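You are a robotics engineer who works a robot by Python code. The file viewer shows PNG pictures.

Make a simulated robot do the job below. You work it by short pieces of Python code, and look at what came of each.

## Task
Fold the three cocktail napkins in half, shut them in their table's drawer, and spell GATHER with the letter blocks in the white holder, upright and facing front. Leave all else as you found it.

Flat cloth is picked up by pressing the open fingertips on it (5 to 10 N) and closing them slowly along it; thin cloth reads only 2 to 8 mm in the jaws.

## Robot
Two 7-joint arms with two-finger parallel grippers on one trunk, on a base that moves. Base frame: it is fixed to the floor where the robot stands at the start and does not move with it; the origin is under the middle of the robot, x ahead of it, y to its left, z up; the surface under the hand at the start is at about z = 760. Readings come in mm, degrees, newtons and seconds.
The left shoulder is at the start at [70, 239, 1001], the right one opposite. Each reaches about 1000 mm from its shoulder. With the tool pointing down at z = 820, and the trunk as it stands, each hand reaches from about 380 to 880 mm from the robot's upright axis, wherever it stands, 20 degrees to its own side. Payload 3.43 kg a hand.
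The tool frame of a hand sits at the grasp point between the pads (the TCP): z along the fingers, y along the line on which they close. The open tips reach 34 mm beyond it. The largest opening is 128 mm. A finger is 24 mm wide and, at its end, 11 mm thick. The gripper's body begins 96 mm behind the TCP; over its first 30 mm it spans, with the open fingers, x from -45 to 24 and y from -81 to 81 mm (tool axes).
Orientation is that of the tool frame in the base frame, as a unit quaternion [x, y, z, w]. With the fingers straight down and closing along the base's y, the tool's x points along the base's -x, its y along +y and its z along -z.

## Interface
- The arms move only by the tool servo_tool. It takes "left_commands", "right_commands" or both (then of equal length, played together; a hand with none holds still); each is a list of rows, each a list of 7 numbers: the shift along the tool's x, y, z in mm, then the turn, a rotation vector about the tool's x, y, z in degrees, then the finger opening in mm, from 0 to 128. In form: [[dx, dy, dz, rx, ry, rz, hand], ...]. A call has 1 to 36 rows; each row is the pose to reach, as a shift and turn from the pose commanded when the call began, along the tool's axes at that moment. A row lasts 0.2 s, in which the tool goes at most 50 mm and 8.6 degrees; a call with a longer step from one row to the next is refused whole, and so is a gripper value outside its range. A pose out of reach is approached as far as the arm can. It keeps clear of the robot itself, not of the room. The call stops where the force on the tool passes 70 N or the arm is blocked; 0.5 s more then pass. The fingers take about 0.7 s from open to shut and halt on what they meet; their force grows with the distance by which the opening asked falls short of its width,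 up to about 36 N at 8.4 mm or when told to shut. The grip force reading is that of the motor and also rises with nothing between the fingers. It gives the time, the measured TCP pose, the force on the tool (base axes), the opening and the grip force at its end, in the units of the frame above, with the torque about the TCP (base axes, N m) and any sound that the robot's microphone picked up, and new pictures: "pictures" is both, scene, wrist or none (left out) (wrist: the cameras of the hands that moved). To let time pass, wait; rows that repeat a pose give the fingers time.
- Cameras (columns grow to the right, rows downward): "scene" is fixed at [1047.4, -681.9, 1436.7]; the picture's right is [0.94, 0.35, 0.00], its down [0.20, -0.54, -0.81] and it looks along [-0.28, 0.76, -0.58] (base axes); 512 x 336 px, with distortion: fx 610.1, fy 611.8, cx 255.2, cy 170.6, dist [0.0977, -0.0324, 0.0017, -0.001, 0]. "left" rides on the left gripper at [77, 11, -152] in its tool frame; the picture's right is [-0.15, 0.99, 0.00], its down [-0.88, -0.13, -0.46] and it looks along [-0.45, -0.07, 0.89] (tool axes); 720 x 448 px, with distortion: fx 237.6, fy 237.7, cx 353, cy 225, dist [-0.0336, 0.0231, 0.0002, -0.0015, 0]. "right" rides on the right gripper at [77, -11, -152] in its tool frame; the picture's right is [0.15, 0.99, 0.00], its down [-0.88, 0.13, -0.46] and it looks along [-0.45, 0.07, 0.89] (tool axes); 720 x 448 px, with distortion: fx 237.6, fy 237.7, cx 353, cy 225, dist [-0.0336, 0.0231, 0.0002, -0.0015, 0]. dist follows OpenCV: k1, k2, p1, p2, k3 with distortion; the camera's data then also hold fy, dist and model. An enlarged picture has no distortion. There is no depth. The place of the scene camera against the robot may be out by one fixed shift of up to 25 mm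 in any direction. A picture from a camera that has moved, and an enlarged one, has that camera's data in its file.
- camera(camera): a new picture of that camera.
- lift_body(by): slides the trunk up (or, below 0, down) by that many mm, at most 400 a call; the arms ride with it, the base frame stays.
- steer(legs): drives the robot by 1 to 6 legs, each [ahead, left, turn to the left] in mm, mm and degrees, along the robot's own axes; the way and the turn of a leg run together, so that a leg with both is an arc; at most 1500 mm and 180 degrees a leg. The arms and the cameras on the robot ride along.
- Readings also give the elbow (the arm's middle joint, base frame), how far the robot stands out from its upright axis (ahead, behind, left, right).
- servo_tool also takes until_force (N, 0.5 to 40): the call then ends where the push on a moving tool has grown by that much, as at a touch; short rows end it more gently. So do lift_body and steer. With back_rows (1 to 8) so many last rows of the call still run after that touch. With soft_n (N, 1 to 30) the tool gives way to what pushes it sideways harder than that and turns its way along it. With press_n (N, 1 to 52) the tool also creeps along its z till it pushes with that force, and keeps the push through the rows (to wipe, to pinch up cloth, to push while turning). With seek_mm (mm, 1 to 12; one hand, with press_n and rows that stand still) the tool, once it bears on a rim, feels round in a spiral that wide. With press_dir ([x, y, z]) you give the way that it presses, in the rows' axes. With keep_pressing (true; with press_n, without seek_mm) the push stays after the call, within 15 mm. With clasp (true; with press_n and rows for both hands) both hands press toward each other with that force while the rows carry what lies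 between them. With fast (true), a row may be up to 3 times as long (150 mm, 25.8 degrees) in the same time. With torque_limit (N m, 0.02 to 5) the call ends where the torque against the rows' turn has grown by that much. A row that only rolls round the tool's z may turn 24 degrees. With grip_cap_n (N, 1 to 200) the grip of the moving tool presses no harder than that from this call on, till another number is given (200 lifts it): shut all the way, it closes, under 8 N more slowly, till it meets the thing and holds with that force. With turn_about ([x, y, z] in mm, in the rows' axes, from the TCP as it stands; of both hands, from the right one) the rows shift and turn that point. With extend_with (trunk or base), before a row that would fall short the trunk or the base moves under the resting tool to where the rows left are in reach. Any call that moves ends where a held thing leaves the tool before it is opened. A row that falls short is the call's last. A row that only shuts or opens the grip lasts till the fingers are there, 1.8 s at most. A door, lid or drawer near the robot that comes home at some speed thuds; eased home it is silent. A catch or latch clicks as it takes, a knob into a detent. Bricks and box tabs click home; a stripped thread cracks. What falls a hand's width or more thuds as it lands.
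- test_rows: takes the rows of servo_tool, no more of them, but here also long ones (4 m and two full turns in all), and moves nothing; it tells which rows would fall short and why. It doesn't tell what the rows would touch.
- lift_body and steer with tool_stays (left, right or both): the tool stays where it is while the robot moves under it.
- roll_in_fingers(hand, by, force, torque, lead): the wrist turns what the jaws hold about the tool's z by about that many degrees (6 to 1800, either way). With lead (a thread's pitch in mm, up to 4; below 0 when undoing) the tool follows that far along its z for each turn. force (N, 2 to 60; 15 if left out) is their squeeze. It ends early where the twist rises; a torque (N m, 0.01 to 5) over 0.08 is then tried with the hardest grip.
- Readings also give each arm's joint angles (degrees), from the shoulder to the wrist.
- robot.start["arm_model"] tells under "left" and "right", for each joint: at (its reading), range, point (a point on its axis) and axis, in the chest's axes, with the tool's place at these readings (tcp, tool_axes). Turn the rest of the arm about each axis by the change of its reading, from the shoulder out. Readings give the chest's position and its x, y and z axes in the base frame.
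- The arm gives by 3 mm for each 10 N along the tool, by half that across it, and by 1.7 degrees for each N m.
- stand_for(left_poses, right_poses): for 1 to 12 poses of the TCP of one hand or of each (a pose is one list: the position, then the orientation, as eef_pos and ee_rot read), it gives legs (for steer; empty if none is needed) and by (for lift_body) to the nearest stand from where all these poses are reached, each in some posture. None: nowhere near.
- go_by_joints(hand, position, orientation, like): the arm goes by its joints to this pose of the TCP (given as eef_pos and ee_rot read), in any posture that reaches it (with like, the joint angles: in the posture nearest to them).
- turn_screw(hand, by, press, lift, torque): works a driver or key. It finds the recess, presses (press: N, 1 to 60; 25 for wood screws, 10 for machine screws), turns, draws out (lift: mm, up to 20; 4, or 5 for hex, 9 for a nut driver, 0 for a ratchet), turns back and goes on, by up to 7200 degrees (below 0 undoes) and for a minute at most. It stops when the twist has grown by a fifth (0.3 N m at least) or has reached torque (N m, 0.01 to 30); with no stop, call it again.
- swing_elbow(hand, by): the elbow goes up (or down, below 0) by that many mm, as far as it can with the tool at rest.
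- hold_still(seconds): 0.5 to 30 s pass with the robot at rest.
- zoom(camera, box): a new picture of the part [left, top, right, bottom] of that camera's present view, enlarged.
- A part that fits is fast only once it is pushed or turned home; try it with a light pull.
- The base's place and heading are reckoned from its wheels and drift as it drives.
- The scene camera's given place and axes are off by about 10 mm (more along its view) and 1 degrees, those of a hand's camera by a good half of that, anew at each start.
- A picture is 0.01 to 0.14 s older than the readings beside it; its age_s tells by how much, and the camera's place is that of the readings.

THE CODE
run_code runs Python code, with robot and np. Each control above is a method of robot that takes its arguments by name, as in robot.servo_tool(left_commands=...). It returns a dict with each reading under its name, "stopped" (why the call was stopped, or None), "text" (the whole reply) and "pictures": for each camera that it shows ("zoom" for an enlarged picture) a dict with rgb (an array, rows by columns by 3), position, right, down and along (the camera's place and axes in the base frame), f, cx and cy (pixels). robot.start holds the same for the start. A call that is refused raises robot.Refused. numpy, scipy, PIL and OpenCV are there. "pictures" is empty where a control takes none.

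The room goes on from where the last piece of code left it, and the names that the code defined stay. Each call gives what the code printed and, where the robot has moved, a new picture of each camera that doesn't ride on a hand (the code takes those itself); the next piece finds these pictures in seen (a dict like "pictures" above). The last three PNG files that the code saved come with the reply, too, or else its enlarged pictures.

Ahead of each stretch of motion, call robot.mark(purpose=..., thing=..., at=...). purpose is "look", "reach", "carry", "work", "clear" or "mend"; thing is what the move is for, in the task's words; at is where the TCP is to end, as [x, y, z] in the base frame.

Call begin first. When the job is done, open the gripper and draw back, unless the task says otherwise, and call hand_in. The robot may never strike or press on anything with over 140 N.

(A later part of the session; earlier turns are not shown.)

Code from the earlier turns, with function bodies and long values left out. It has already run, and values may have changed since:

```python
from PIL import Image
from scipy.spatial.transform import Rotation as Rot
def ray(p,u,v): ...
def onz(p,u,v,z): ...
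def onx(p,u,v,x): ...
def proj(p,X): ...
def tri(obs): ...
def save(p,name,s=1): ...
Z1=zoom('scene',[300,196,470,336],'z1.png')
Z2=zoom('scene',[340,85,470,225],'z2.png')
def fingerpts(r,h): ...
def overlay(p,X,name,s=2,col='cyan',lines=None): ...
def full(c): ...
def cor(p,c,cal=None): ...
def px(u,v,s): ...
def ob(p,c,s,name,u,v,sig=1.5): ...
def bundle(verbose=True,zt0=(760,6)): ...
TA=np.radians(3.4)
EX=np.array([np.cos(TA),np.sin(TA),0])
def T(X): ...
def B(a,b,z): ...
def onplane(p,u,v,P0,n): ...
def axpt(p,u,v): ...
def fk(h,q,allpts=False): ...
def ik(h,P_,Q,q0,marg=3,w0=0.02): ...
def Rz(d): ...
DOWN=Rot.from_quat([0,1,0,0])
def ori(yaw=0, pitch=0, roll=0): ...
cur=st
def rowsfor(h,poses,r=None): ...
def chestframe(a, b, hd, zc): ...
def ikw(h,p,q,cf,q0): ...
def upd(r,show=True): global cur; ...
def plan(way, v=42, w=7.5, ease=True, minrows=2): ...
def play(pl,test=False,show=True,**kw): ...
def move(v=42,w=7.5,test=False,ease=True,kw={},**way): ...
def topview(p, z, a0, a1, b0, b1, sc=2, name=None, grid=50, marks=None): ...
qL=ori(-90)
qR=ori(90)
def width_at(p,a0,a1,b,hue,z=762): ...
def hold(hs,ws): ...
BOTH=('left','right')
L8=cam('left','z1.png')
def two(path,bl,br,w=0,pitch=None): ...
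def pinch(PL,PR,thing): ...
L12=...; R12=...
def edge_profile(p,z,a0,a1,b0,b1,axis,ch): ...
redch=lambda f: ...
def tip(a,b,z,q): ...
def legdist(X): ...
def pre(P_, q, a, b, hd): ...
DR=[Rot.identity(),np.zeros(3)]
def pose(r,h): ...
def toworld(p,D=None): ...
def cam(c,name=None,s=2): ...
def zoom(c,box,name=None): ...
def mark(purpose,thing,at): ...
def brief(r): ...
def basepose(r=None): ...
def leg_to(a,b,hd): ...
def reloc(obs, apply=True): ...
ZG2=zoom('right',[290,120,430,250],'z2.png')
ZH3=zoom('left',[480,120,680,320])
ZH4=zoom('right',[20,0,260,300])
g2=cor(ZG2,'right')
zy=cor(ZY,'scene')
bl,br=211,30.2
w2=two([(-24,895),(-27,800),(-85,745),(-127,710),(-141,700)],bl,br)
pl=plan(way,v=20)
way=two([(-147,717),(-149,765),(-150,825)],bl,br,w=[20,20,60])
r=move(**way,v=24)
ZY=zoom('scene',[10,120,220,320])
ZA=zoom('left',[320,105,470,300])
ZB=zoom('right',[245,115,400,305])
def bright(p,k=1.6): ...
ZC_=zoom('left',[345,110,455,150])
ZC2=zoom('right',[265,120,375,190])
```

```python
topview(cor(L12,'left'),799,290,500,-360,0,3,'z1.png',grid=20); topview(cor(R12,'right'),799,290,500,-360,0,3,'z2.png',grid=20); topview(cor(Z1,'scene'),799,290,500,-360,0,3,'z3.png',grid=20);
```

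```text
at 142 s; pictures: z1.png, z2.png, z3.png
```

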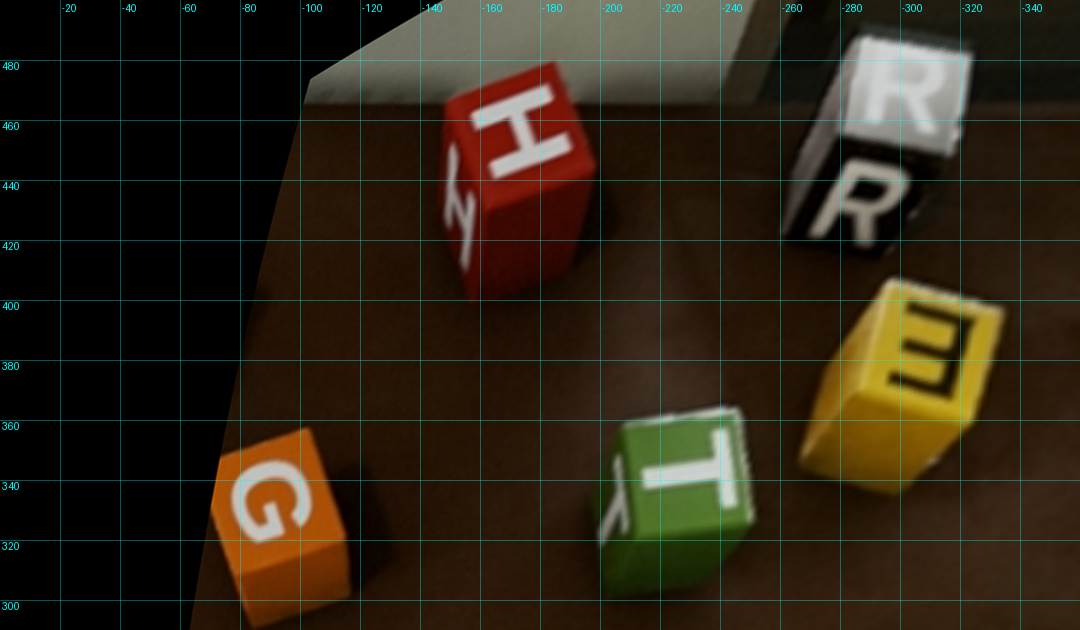

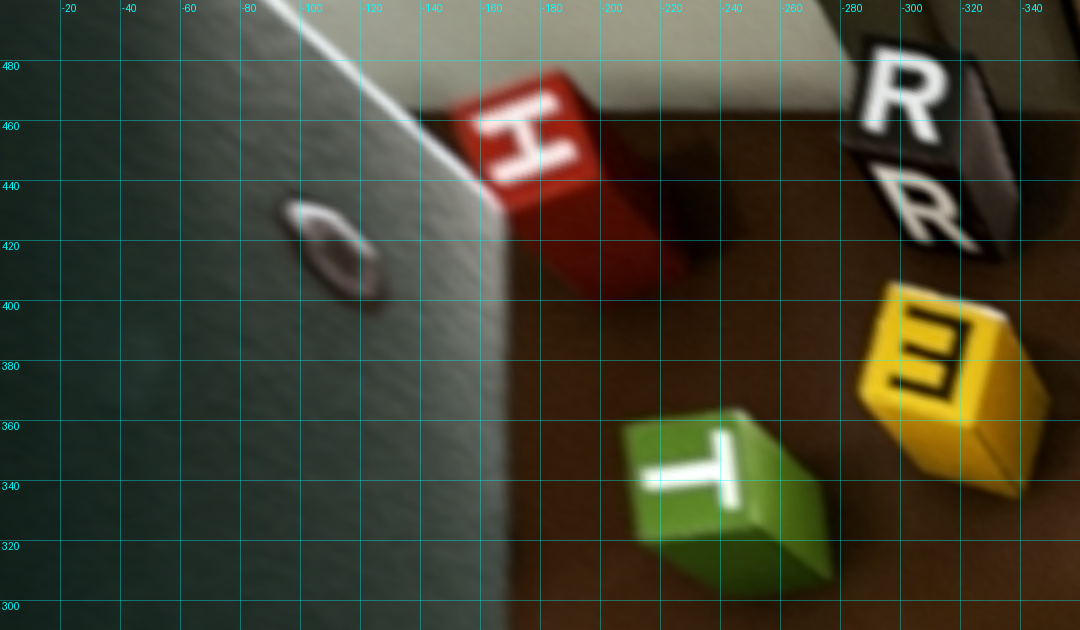

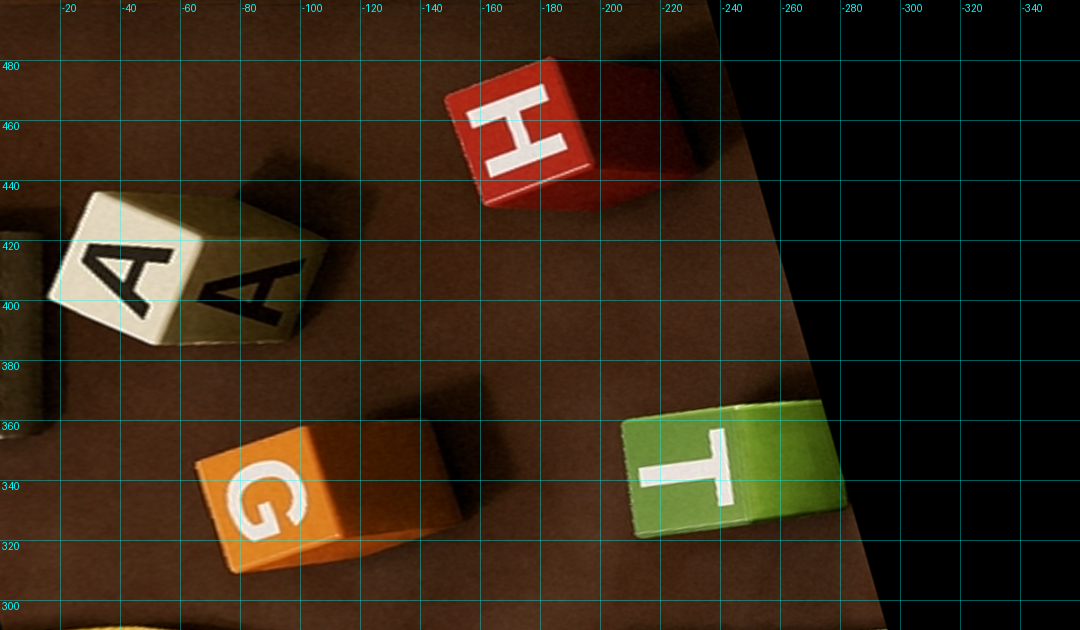

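```python
BL=dict(G=(333.5,-89.5,108.5),A=(410.5,-41.5,247),T=(343,-229,96),H=(456,-172.5,110),E=(382,-310,-16),R=(468.5,-301.5,170))
POCK=dict(zip('GATHER',[369,309,249,189,129,69]))
def gori(yaw,tilt=0): return Rz(np.degrees(TA)+yaw)*Rot.from_euler('y',-tilt,degrees=True)*DOWN
print(T(basepose()[0]),basepose()[1].as_rotvec(degrees=True)[2]-3.4)
for ST2 in[(-250,20,0)]:
  cf=chestframe(*ST2,1150); print(ST2)
  for h,n,y0,y1,t in[('left','G',18.5,90,0),('left','G',-71.5,0,0),('left','A',-23,-90,0),('left','T',6,90,0),('left','T',-174,-90,0),('right','R',-10,0,18),('right','E',74,-90,0),('right','E',164,0,0),('right','E',-106,90,0),('right','H',20,90,12),('right','T',6,90,0)]:
    out=[]
    for (a,b),y in((BL[n][:2],y0),((388,POCK[n]),y1)):
        q=np.array([80,20,-88,70,80,-85,(50+y) if h=='left' else (60-y)],float)
        q,e=ikw(h,B(a,b,815),gori(y,t),cf,q); out.append((q.round().astype(int).tolist(),round(e,1)))
    print(h,n,out)
qk=ori(0,15); KO=B(-311.5,0,696.5)
ps=[(B(-290,40,830),ori(-20,10),60),(B(-334,0,780),qk,56),(KO,qk,56),(B(-200,0,696.5),qk,56),(B(-5,0,696.5),qk,56)]
print(robot.test_rows(left_commands=rowsfor('left',ps))['text'])
```

```text
[-567.8   46.3    0. ] 8.381589597731546
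(-250, 20, 0)
left G [([78, 1, -89, 80, 78, -89, 98], np.float64(0.0)), ([78, 50, -88, 91, 82, -84, 131], np.float64(0.0))]
left G [([78, 1, -89, 80, 78, -89, 8], np.float64(0.0)), ([78, 50, -88, 91, 82, -84, 41], np.float64(0.0))]
left A [([79, 3, -88, 69, 80, -87, 43], np.float64(0.0)), ([78, 45, -88, 93, 82, -85, -42], np.float64(0.0))]
left T [([79, -20, -90, 51, 80, -86, 77], np.float64(2.4)), ([78, 39, -88, 93, 81, -85, 145], np.float64(0.0))]
left T [([79, -20, -90, 51, 80, -86, -103], np.float64(2.4)), ([78, 39, -88, 93, 81, -85, -35], np.float64(0.0))]
right R [([79, 45, -90, 90, 67, -72, 58], np.float64(0.0)), ([78, 10, -91, 92, 60, -85, 84], np.float64(0.0))]
right E [([79, 49, -88, 93, 82, -84, -30], np.float64(0.0)), ([79, -2, -89, 68, 80, -87, 159], np.float64(0.0))]
right E [([79, 49, -88, 93, 82, -84, -120], np.float64(0.0)), ([79, -2, -89, 68, 80, -87, 69], np.float64(0.0))]
right E [([79, 49, -88, 93, 82, -84, 150], np.float64(0.0)), ([79, -2, -89, 68, 80, -87, -21], np.float64(0.0))]
right H [([78, 35, -87, 88, 74, -76, 34], np.float64(0.0)), ([77, -3, -85, 66, 80, -78, -22], np.float64(0.0))]
right T [([78, 45, -89, 103, 80, -85, 53], np.float64(0.0)), ([80, -20, -90, 43, 81, -85, -27], np.float64(4.5))]
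left hand would fall short: row 2, 3, 4, 5 (row 2: the arm would meet the robot's body; short by 60.0 mm and 16.0 degrees; the last pose is in reach with the trunk moved by 200.0 mm; with extend_with the robot looks for a place from which the rows are in reach)
at 142 s; pictures: scene
```

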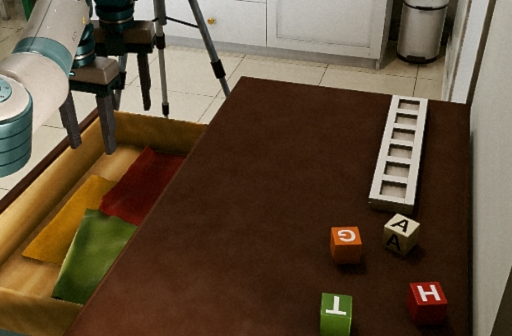

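```python
ST2=(-245,35,2)
qRg=gori(-10,18); RW=pre(B(468.5,-301.5,810)-75*qRg.apply([0,0,1]),qRg,*ST2); print(T(RW[0]))
for pt in (8,0,-8):
    qq=ori(0,pt); z_=qq.apply([0,0,1])
    ps=[(B(-250,80,825),ori(-30,pt/2),60),(KO-90*z_,qq,56),(KO,qq,56),(B(-200,0,696.5),ori(0,10),56),(B(-5,0,696.5),qk,56)]
    print(pt,robot.test_rows(left_commands=rowsfor('left',ps),right_commands=rowsfor('right',[(*RW,60)]*5))['text'])
```

```text
[ 155.6 -207.3  881.3]
8 left hand would fall short: row 2, 3 (row 2: the arm would meet the robot's body; short by 30.0 mm and 8.0 degrees; the last pose is in reach with the trunk moved by 200.0 mm; with extend_with the robot looks for a place from which the rows are in reach)
0 every row is in reach
-8 every row is in reach
at 142 s; pictures: scene
```

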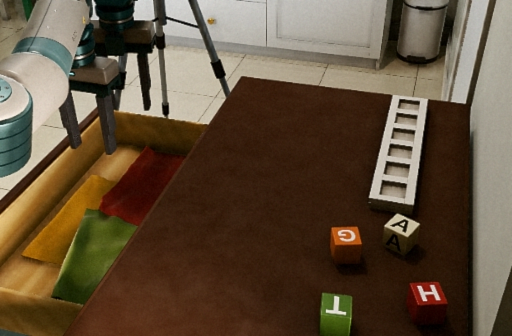

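```python
q0=ori(0,-2); z_=q0.apply([0,0,1]); KN=B(-311.5,0,686.4)
mark('reach','drawer knob',KN-10*z_)
pR,qR_=pose(cur,'right')
way=dict(left=[(B(-225,120,825),ori(-45),58),(B(-295,20,815),ori(-8,-2),56),(KN-95*z_,q0,56)],
         right=[(B(-70,-70,850),gori(60,4),60),(B(100,-180,878),gori(10,14),60),(*RW,60)])
pl=plan(way); r=play(pl,test=True)
if 'short' not in r['text']:
    r=play(pl); L31=cam('left'); overlay(cor(L31,'left'),[KN],'z1.png'); R31=cam('right','z2.png')
```

```text
15 rows: every row is in reach
t=146.3 stopped=None
 left: T=[-307.7   -0.9  781.6] F=[1.3, -1.0, 0.4] w=57.4 g=0.0 q=[69, -4, -100, 129, 70, -96, 124]
 right: T=[ 155.3 -208.4  881. ] F=[0.4, 0.0, -0.6] w=59.7 g=0.0 q=[76, 53, -76, 100, 66, -85, 58]
at 146 s; pictures: scene, z1.png, z2.png
```

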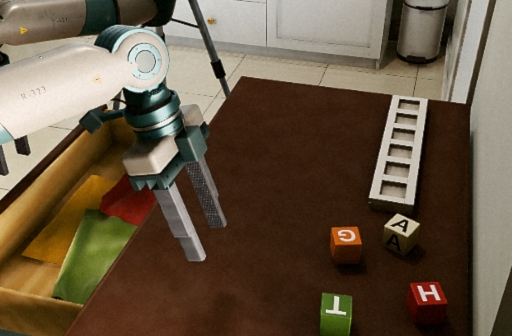

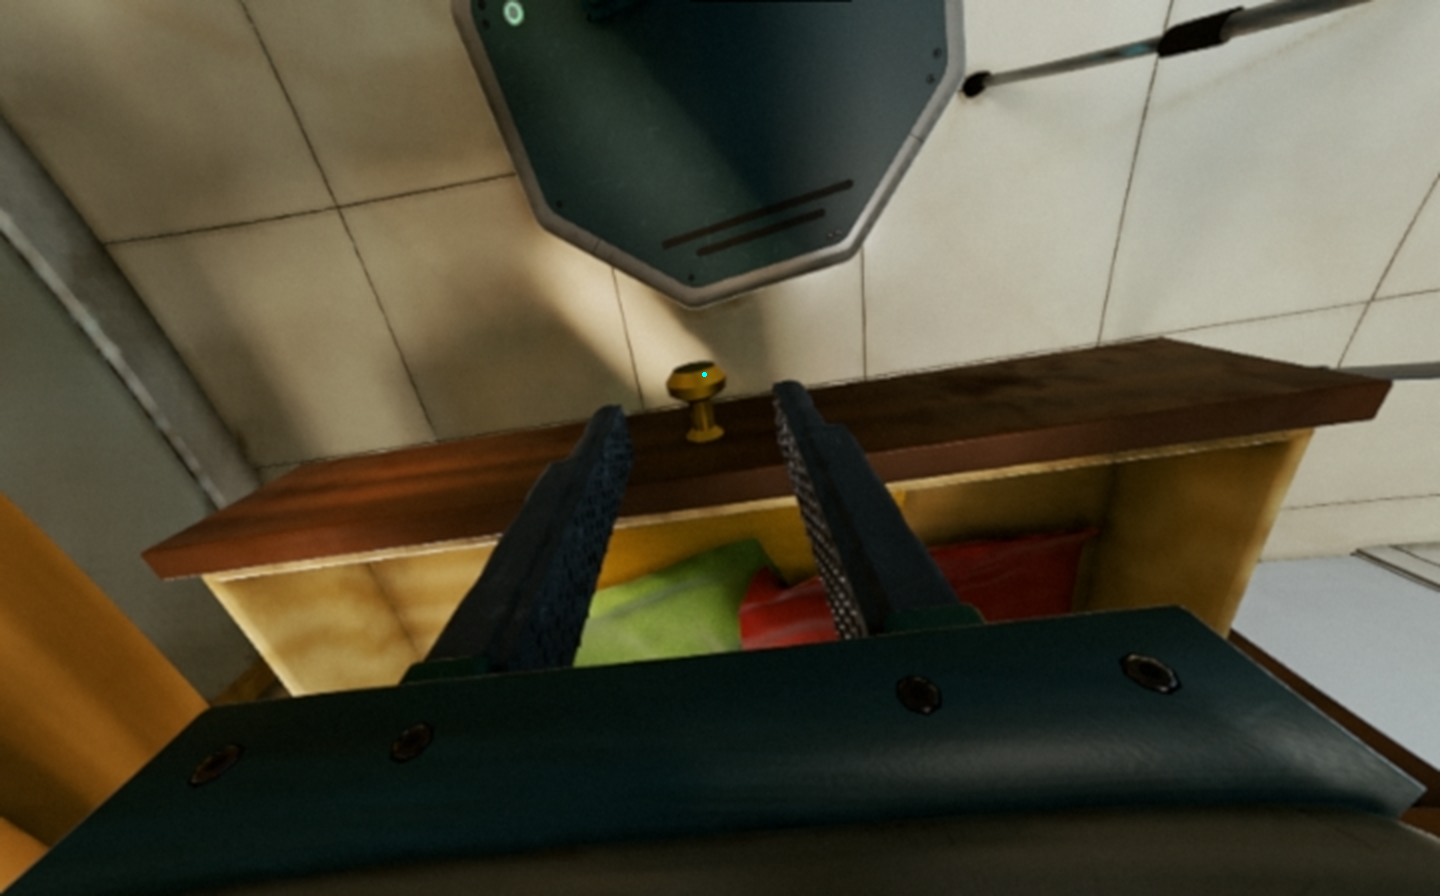

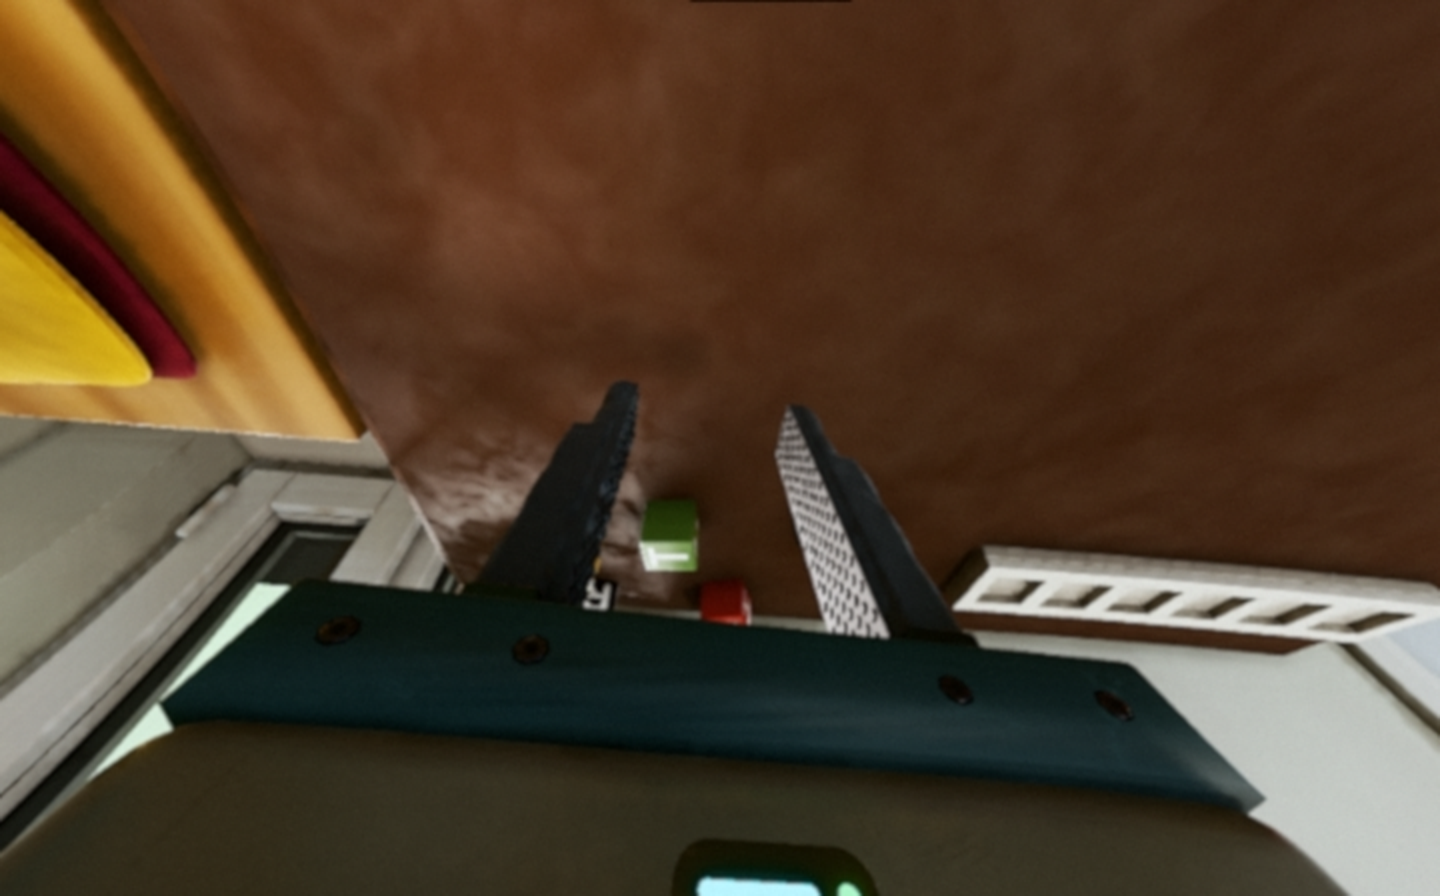

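```python
l=cor(L31,'left'); KN=onz(l,*px(696,381,2),686.4); print(T(KN))
print('front top corners',T(onz(l,*px(141,553,2),733)),T(onz(l,*px(1392,380,2),733)))
mark('reach','drawer knob',KN-10*z_)
r=move(left=[(KN-10*z_,q0,52)],v=30,kw=dict(show=False))
r=play(hold(['left'],[0,0]))
p,q=pose(cur,'left'); K0=p+10*q.apply([0,0,1]); kb=T(K0)
mark('work','drawer',B(-11.5,kb[1],696))
q13=ori(0,13); z13=q13.apply([0,0,1])
assert 28<cur['left_width']<34
r=move(left=[(B(-150,kb[1]+1.2,kb[2])-10*z13,q13,0),(B(-28,kb[1]+2.2,kb[2])-10*z13,q13,0)],v=20,kw=dict(soft_n=8))
p,q=pose(cur,'left')
r=move(left=[(p+32*EX,q,0)],v=4,ease=False,kw=dict(soft_n=8,until_force=12))
print([x for x in r['text'].split('\n') if 'sound' in x or 'heard' in x or 'click' in x or 'thud' in x])
L32=cam('left','z1.png')
```

```text
[-308.6   -4.9  686.4]
front top corners [-275.5 -282.8  733. ] [-281.4  273.6  733. ]
t=149.1 stopped=None
 left: T=[-308.1   -4.7  696.5] F=[2.7, -2.2, 0.5] w=31.4 g=36.4 q=[62, -2, -108, 122, 60, -91, 119]
 right: T=[ 155.1 -207.7  881.5] F=[0.7, 0.1, -0.9] w=59.7 g=0.1 q=[76, 52, -76, 100, 67, -85, 58] 
t=152.9 stopped=None
 left: T=[-36.5  -2.1 696.7] F=[-14.1, 0.5, 2.6] w=31.4 g=35.7 q=[70, 0, -102, 92, 57, -79, 89]
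 right: T=[ 154.4 -207.3  882.6] F=[0.0, -0.7, -1.5] w=59.7 g=0.0 q=[76, 52, -76, 100, 66, -85, 58] 
t=155.4 stopped=stopped in row 9 (left hand): the force on the tool changed by as much as was asked; the commanded pose now lies on the row's line, as far along as the tool got
 left: T=[-10.1  -1.9 696.7] F=[-6.9, 2.2, 4.7] w=31.4 g=35.4 q=[71, 0, -100, 87, 59, -78, 85]
 right: T=[ 155.9 -207.   881.7] F=[0.1, -0.3, -0.3] w=59.7 g=0.1 q=[76, 52, -76, 100, 66, -85, 58] {'heard': 'thud', 'stopped in row 9 (left hand)': "the force on the tool changed by as much as was asked; the commanded pose now lies on the row's line, as far along as the tool got"}
['heard: thud']
at 155 s; pictures: scene, z1.png
```

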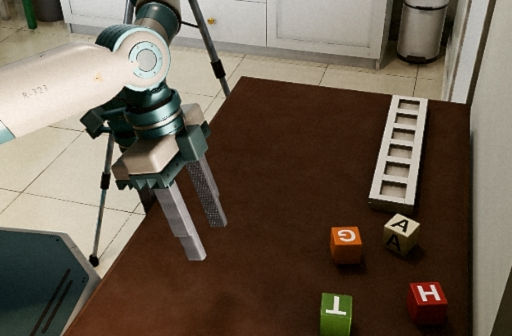

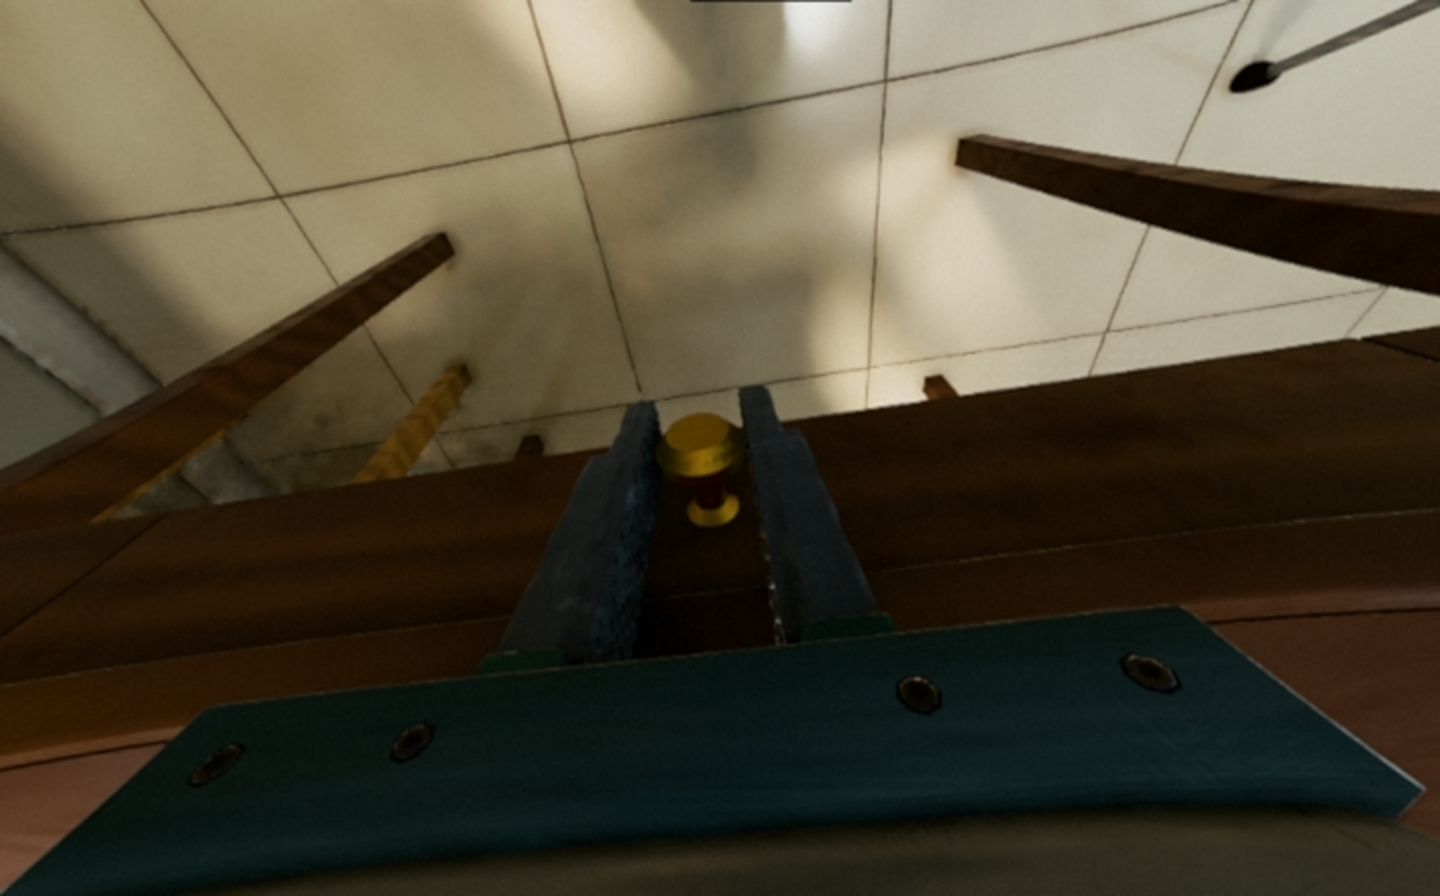

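```python
p,q=pose(cur,'left'); zz=q.apply([0,0,1])
qG=gori(-71.5); LW=pre(B(333.5,-89.5,872),qG,*ST2); print(T(LW[0]))
mark('clear','drawer knob',p-110*zz)
r=play({'left':[(p-1*EX,q,56)]},show=False)
pl=plan(dict(left=[(p-50*zz-3*EX,q,58),(p-120*zz,ori(-8,10),60),(*LW,60)])); r=play(pl,test=True)
if 'short' not in r['text']:
    r=play(pl)
    mark('reach','letter blocks G and R',B(333.5,-89.5,872))
    print(leg_to(*ST2)); r=upd(robot.steer(legs=[leg_to(*ST2)])); print(T(basepose()[0]),basepose()[1].as_rotvec(degrees=True)[2]-3.4)
    L33=cam('left','z1.png'); R33=cam('right','z2.png')
```

```text
[ 21.4 -12.1 872. ]
12 rows: every row is in reach
t=160.0 stopped=None
 left: T=[ 19.7 -11.7 872.1] F=[1.0, -0.4, 0.3] w=59.4 g=0.0 q=[86, -3, -92, 80, 86, -88, 9]
 right: T=[ 154.9 -207.2  881.9] F=[0.8, -0.4, -0.8] w=59.7 g=0.0 q=[76, 52, -76, 100, 66, -85, 59] 
[320.60215462127405, -40.50150834509541, -6.381589597731546]
t=163.1 stopped=None
 left: T=[332.6 -82.5 872.4] F=[0.5, -1.0, -0.7] w=59.4 g=0.0 q=[86, -3, -92, 80, 86, -88, 10]
 right: T=[ 446.8 -291.3  882.3] F=[0.8, -0.7, 0.0] w=59.7 g=0.0 q=[76, 52, -76, 100, 66, -85, 59] 
[-250.7   37.6    0. ] 2.5815895977315457
at 163 s; pictures: scene, z1.png, z2.png
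```

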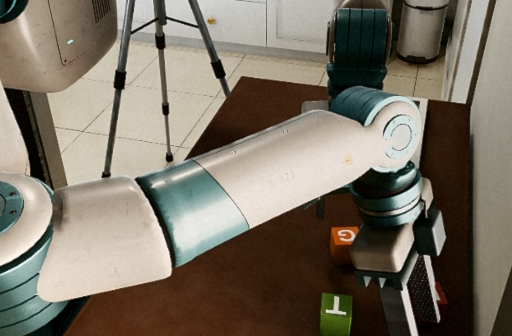

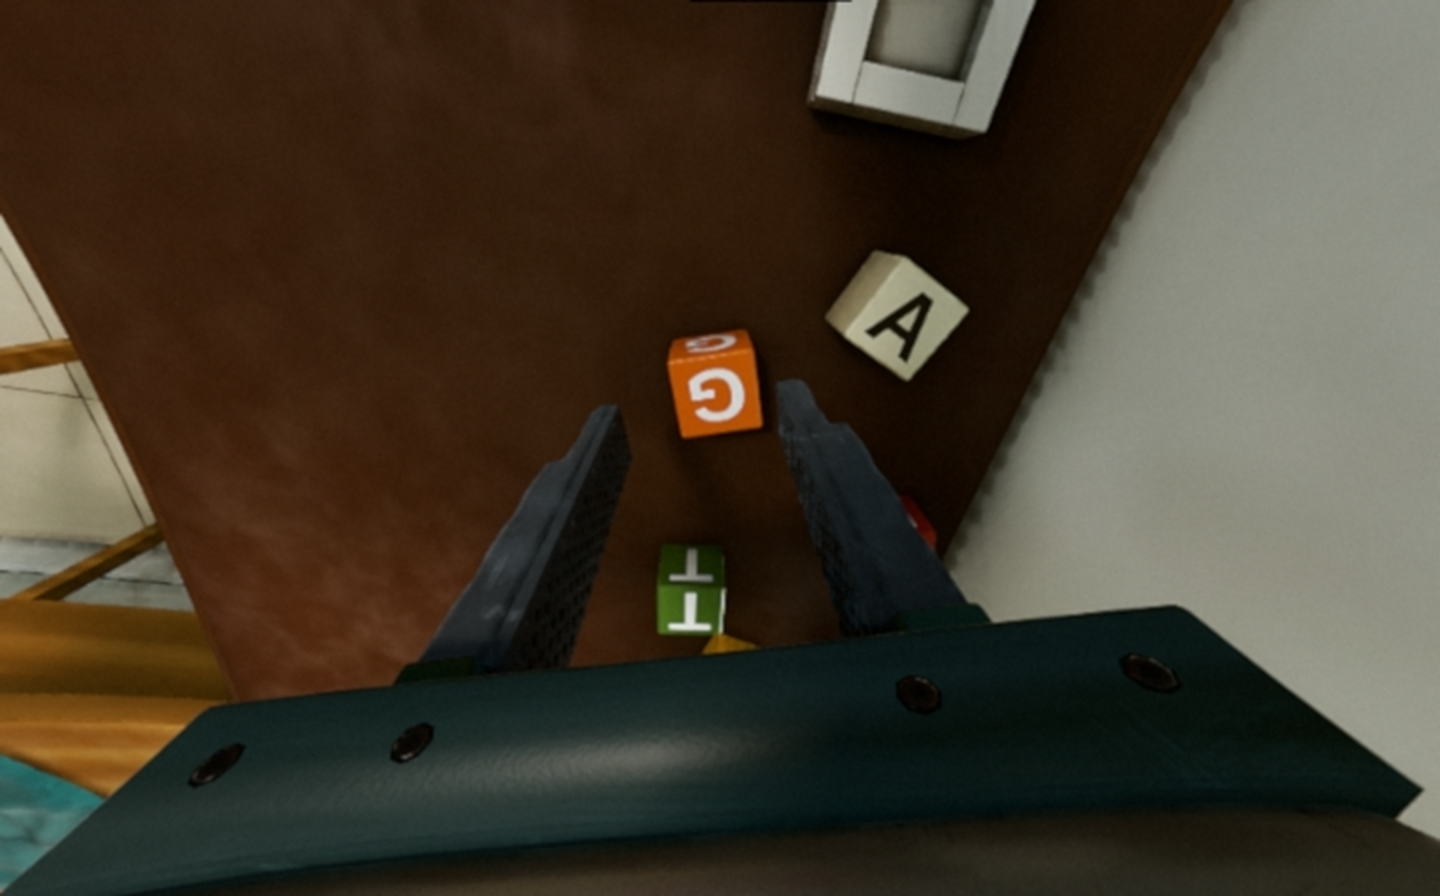

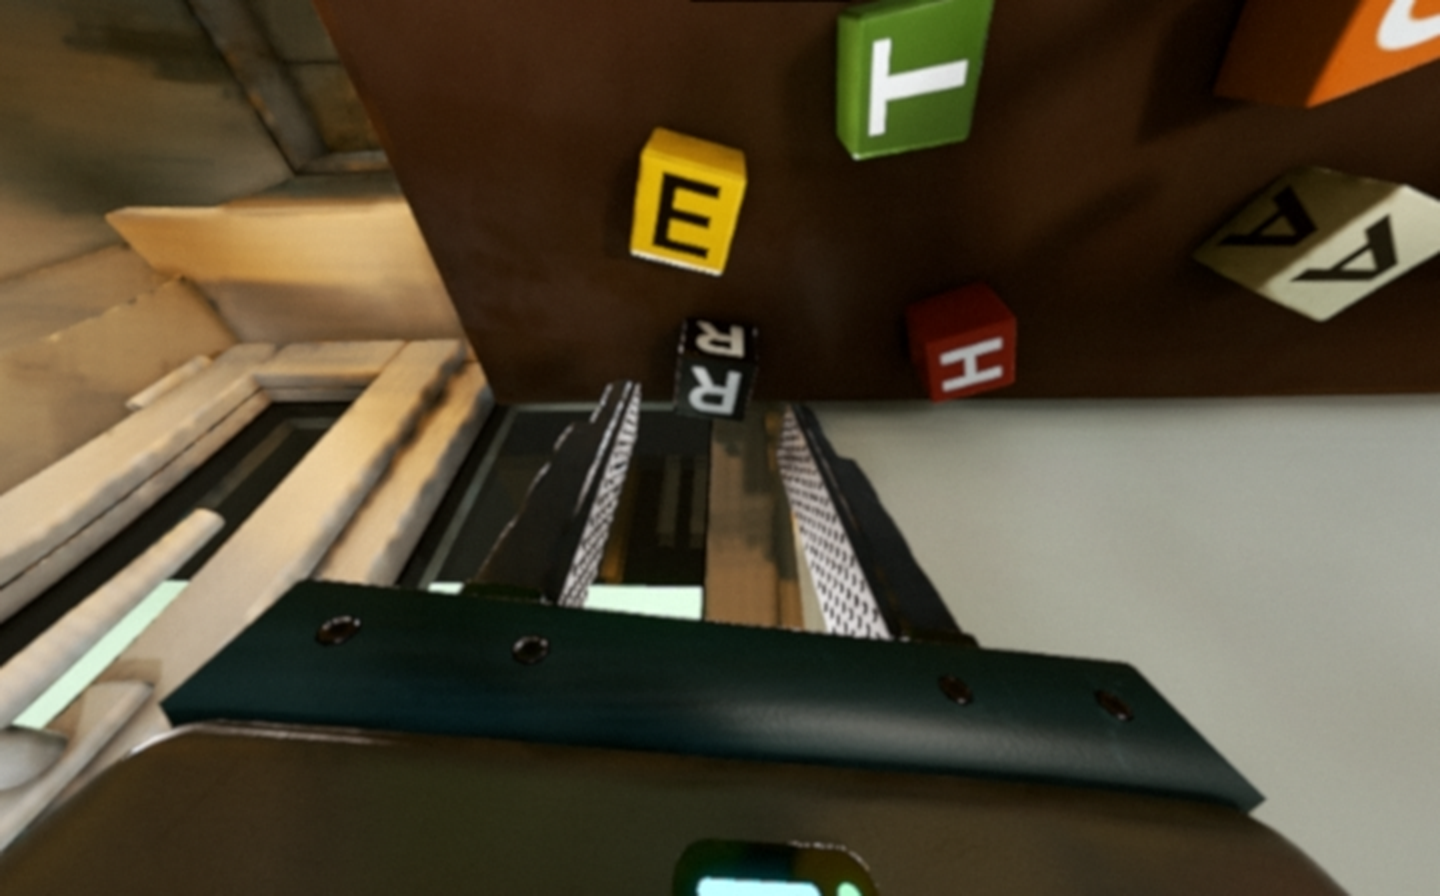

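```python
ZA=zoom('left',[315,110,505,230]); ZB=zoom('right',[300,0,520,220])
topview(cor(ZA,'left'),799,290,450,-130,0,6,'z1.png',grid=10); topview(bright(cor(ZB,'right'),1.4),799,300,510,-350,-130,4.5,'z2.png',grid=10)
ZC_=zoom('left',[395,0,530,80]); topview(cor(ZC_,'left'),781,340,440,20,90,8,'z3.png',grid=10);
```

```text
at 163 s; pictures: z1.png, z2.png, z3.png
```

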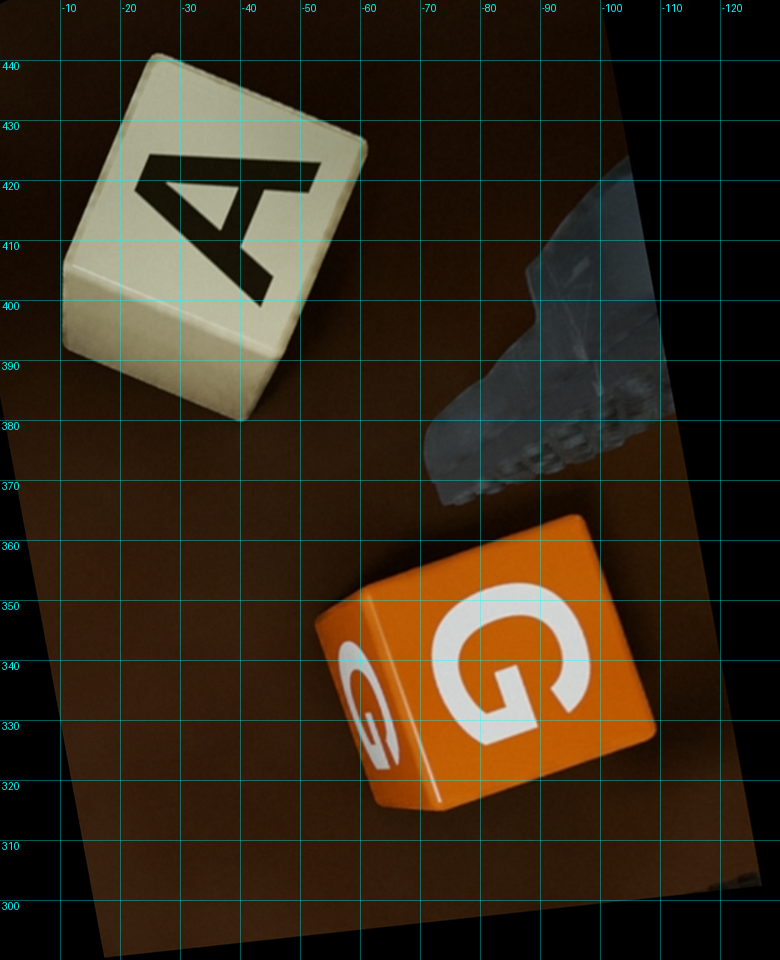

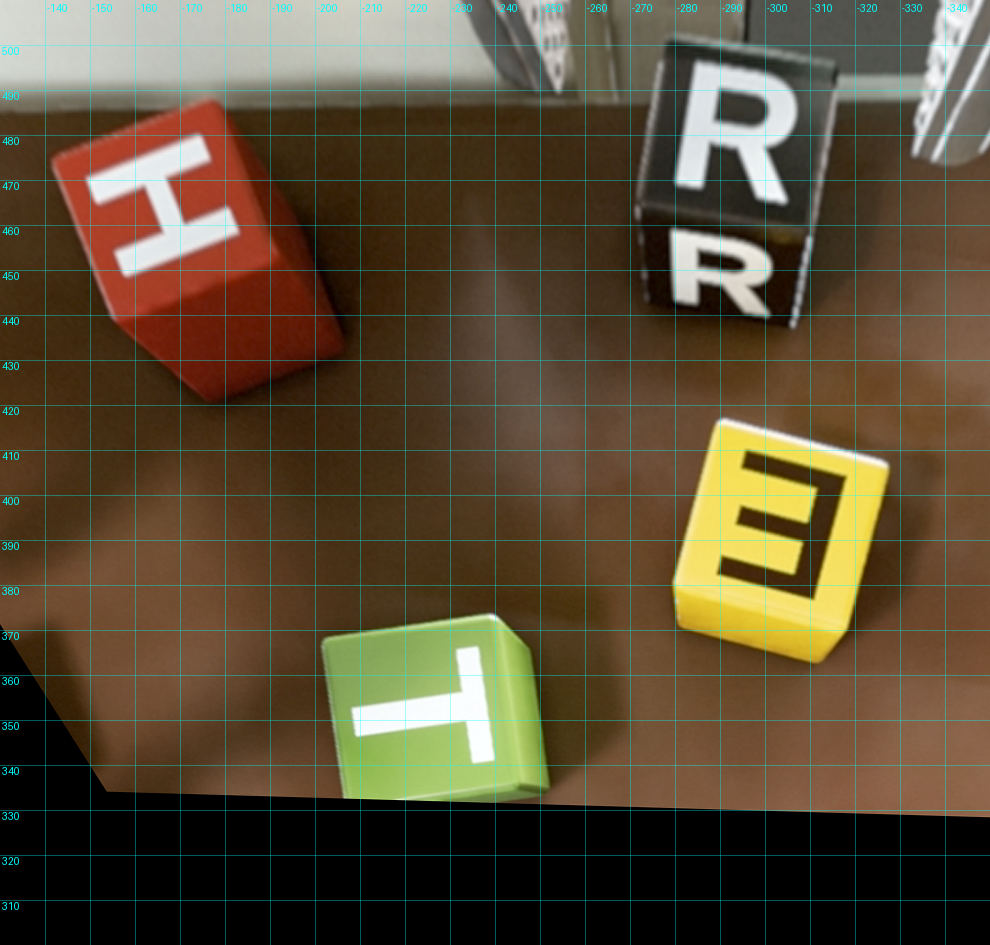

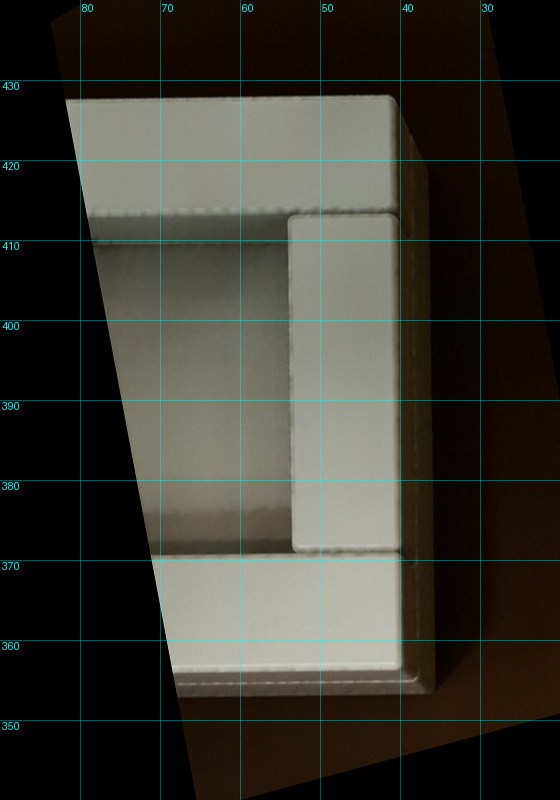

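```python
new=np.array([(339.5,-85),(415.7,-35.7),(351.5,-223),(463.5,-166),(393.5,-303.5),(480,-294)]); old=np.array([BL[k][:2] for k in 'GATHER'])
Pn=np.array([B(*x,0) for x in new]); Po=np.array([B(*x,0) for x in old])
cn,co=Pn.mean(0),Po.mean(0); a_=Pn-cn; b_=Po-co
ang=np.degrees(np.arctan2(np.cross(a_,b_)[:,2].sum(),(a_*b_).sum())); d=[Rz(ang),co-Rz(ang).apply(cn)]; print(ang,(d[0].apply(Pn)+d[1]-Po)[:,:2].ravel())
DR[1]=d[0].apply(DR[1])+d[1]; DR[0]=d[0]*DR[0]
ZA,ZB,ZC_,L33,R33=[toworld(x,d) for x in(ZA,ZB,ZC_,L33,R33)]
brief(cur)
ims=[topview(bright(cor(p,c),1.0),781,340,435,20,420,3.5,grid=20)[1] for p,c in[(ZH3,'left'),(ZH4,'right'),(Z2,'scene'),(L8,'left')]]
Image.fromarray(np.vstack([np.array(i) for i in ims])).save('z1.png')
```

```text
-1.252596000384737 [-0.2 -0.2  0.1 -0.5 -0.8  1.1 -0.4 -0.9  0.5  0.7  0.7 -0.2]
t=163.1 stopped=None
 left: T=[326.4 -87.  872.4] F=[0.5, -1.0, -0.7] w=59.4 g=0.0 q=[86, -3, -92, 80, 86, -88, 10]
 right: T=[ 436.1 -298.2  882.3] F=[0.8, -0.7, 0.0] w=59.7 g=0.0 q=[76, 52, -76, 100, 66, -85, 59]
at 163 s; pictures: z1.png
```

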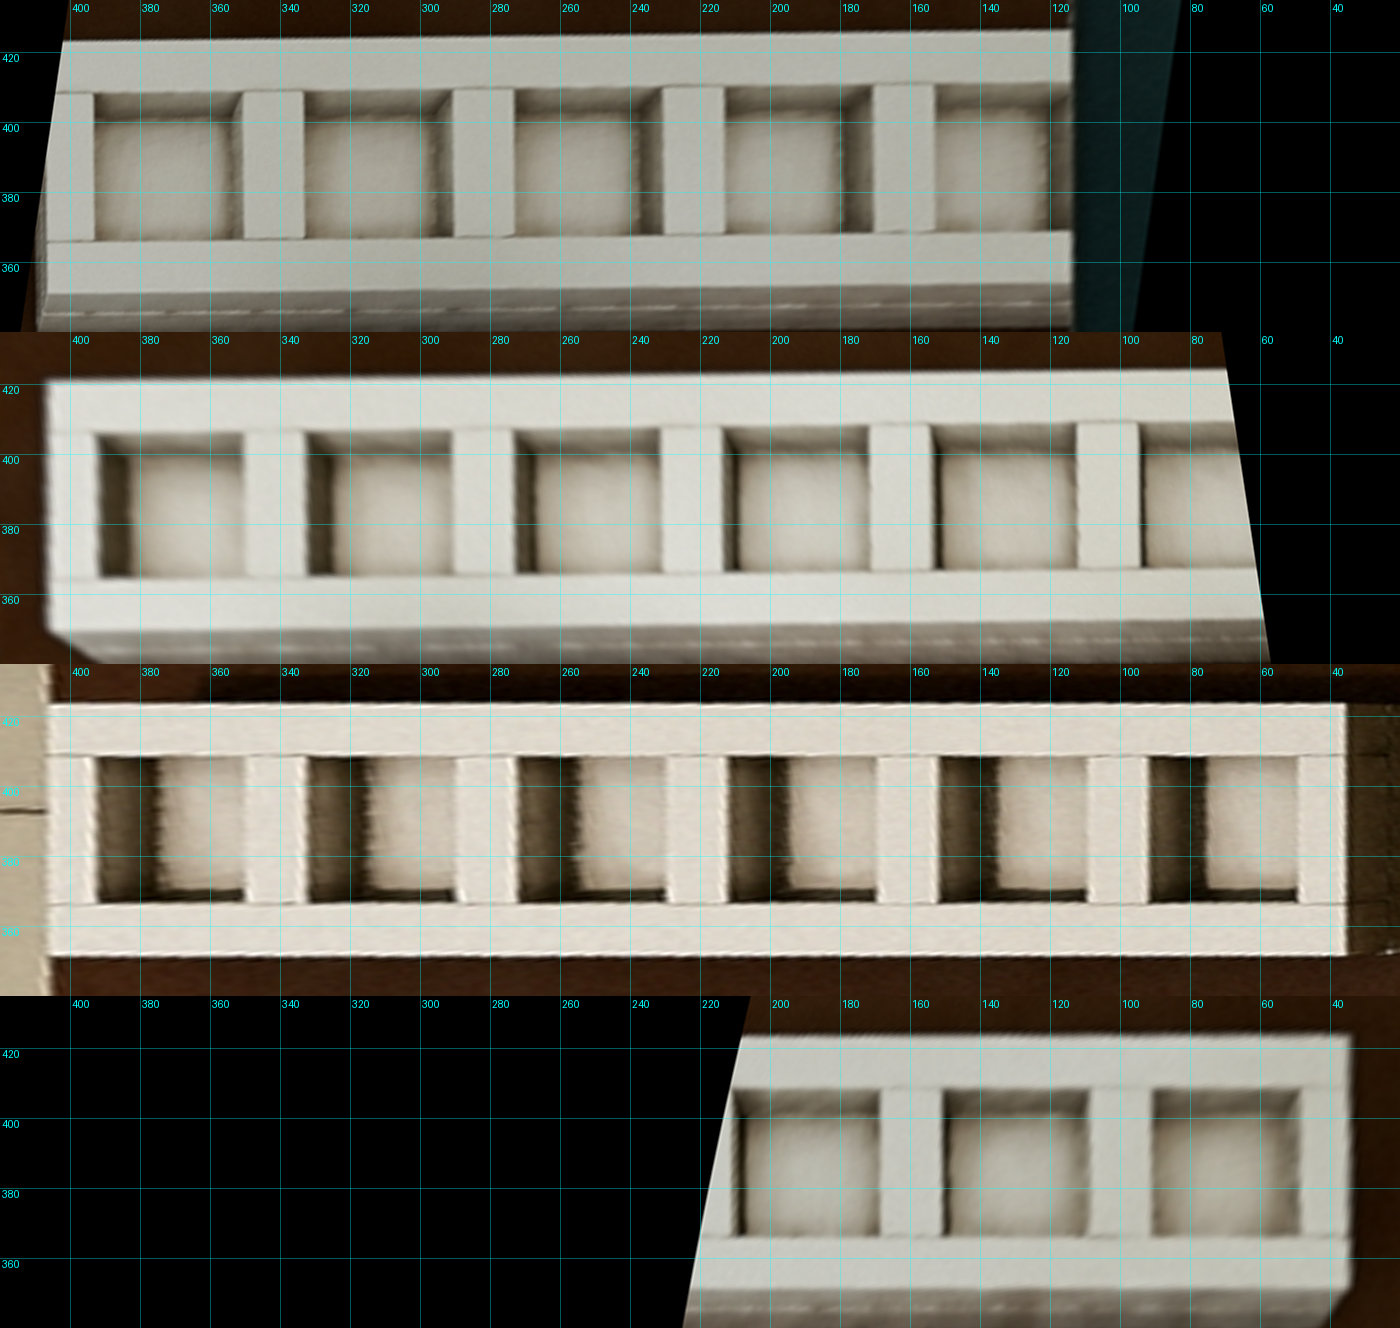

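```python
NEW={k:T(d[0].apply(B(*x,0))+d[1])[:2] for k,x in zip('GATHER',new)}; print(NEW)
POCK=dict(zip('GATHER',[371,311,251,191,131,71.])); PA=387.5
def gp(a,b,zbottom,q): return B(a,b,zbottom+30)-24*q.apply([0,0,1])
qG=gori(-72.3); qRg=gori(-11,18)
mark('reach','letter blocks G and R',gp(*NEW['G'],759,qG))
r=move(left=[(gp(*NEW['G'],795,qG),qG,58),(gp(*NEW['G'],759,qG),qG,56)],right=[(gp(*NEW['R'],759,qRg)-36*qRg.apply([0,0,1]),qRg,58),(gp(*NEW['R'],759,qRg),qRg,56)],v=22)
r=play(hold(BOTH,[0,0]))
ZA=zoom('left',[290,165,410,275],'z1.png'); ZB=zoom('right',[295,165,415,275],'z2.png')
```

```text
{'G': array([333.3, -89.7]), 'A': array([410.6, -42.1]), 'T': array([ 342.3, -227.9]), 'H': array([ 455.5, -173.4]), 'E': array([ 382.5, -309.3]), 'R': array([ 469.2, -301.7])}
t=164.6 stopped=None
 left: T=[333.3 -89.5 813.1] F=[-0.1, -1.4, 0.5] w=56.4 g=0.0 q=[81, -4, -94, 76, 82, -84, 7]
 right: T=[ 462.3 -300.6  811.6] F=[0.5, -0.7, 0.0] w=56.8 g=0.1 q=[70, 49, -77, 92, 62, -78, 56] 
t=165.7 stopped=None
 left: T=[333.3 -90.  812.8] F=[0.1, -1.3, 0.8] w=38.9 g=36.0 q=[81, -4, -94, 76, 82, -85, 7]
 right: T=[ 462.5 -300.4  811.6] F=[0.3, -1.9, 0.7] w=38.9 g=35.9 q=[70, 49, -77, 92, 62, -78, 56]
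at 166 s; pictures: scene, z1.png, z2.png
```

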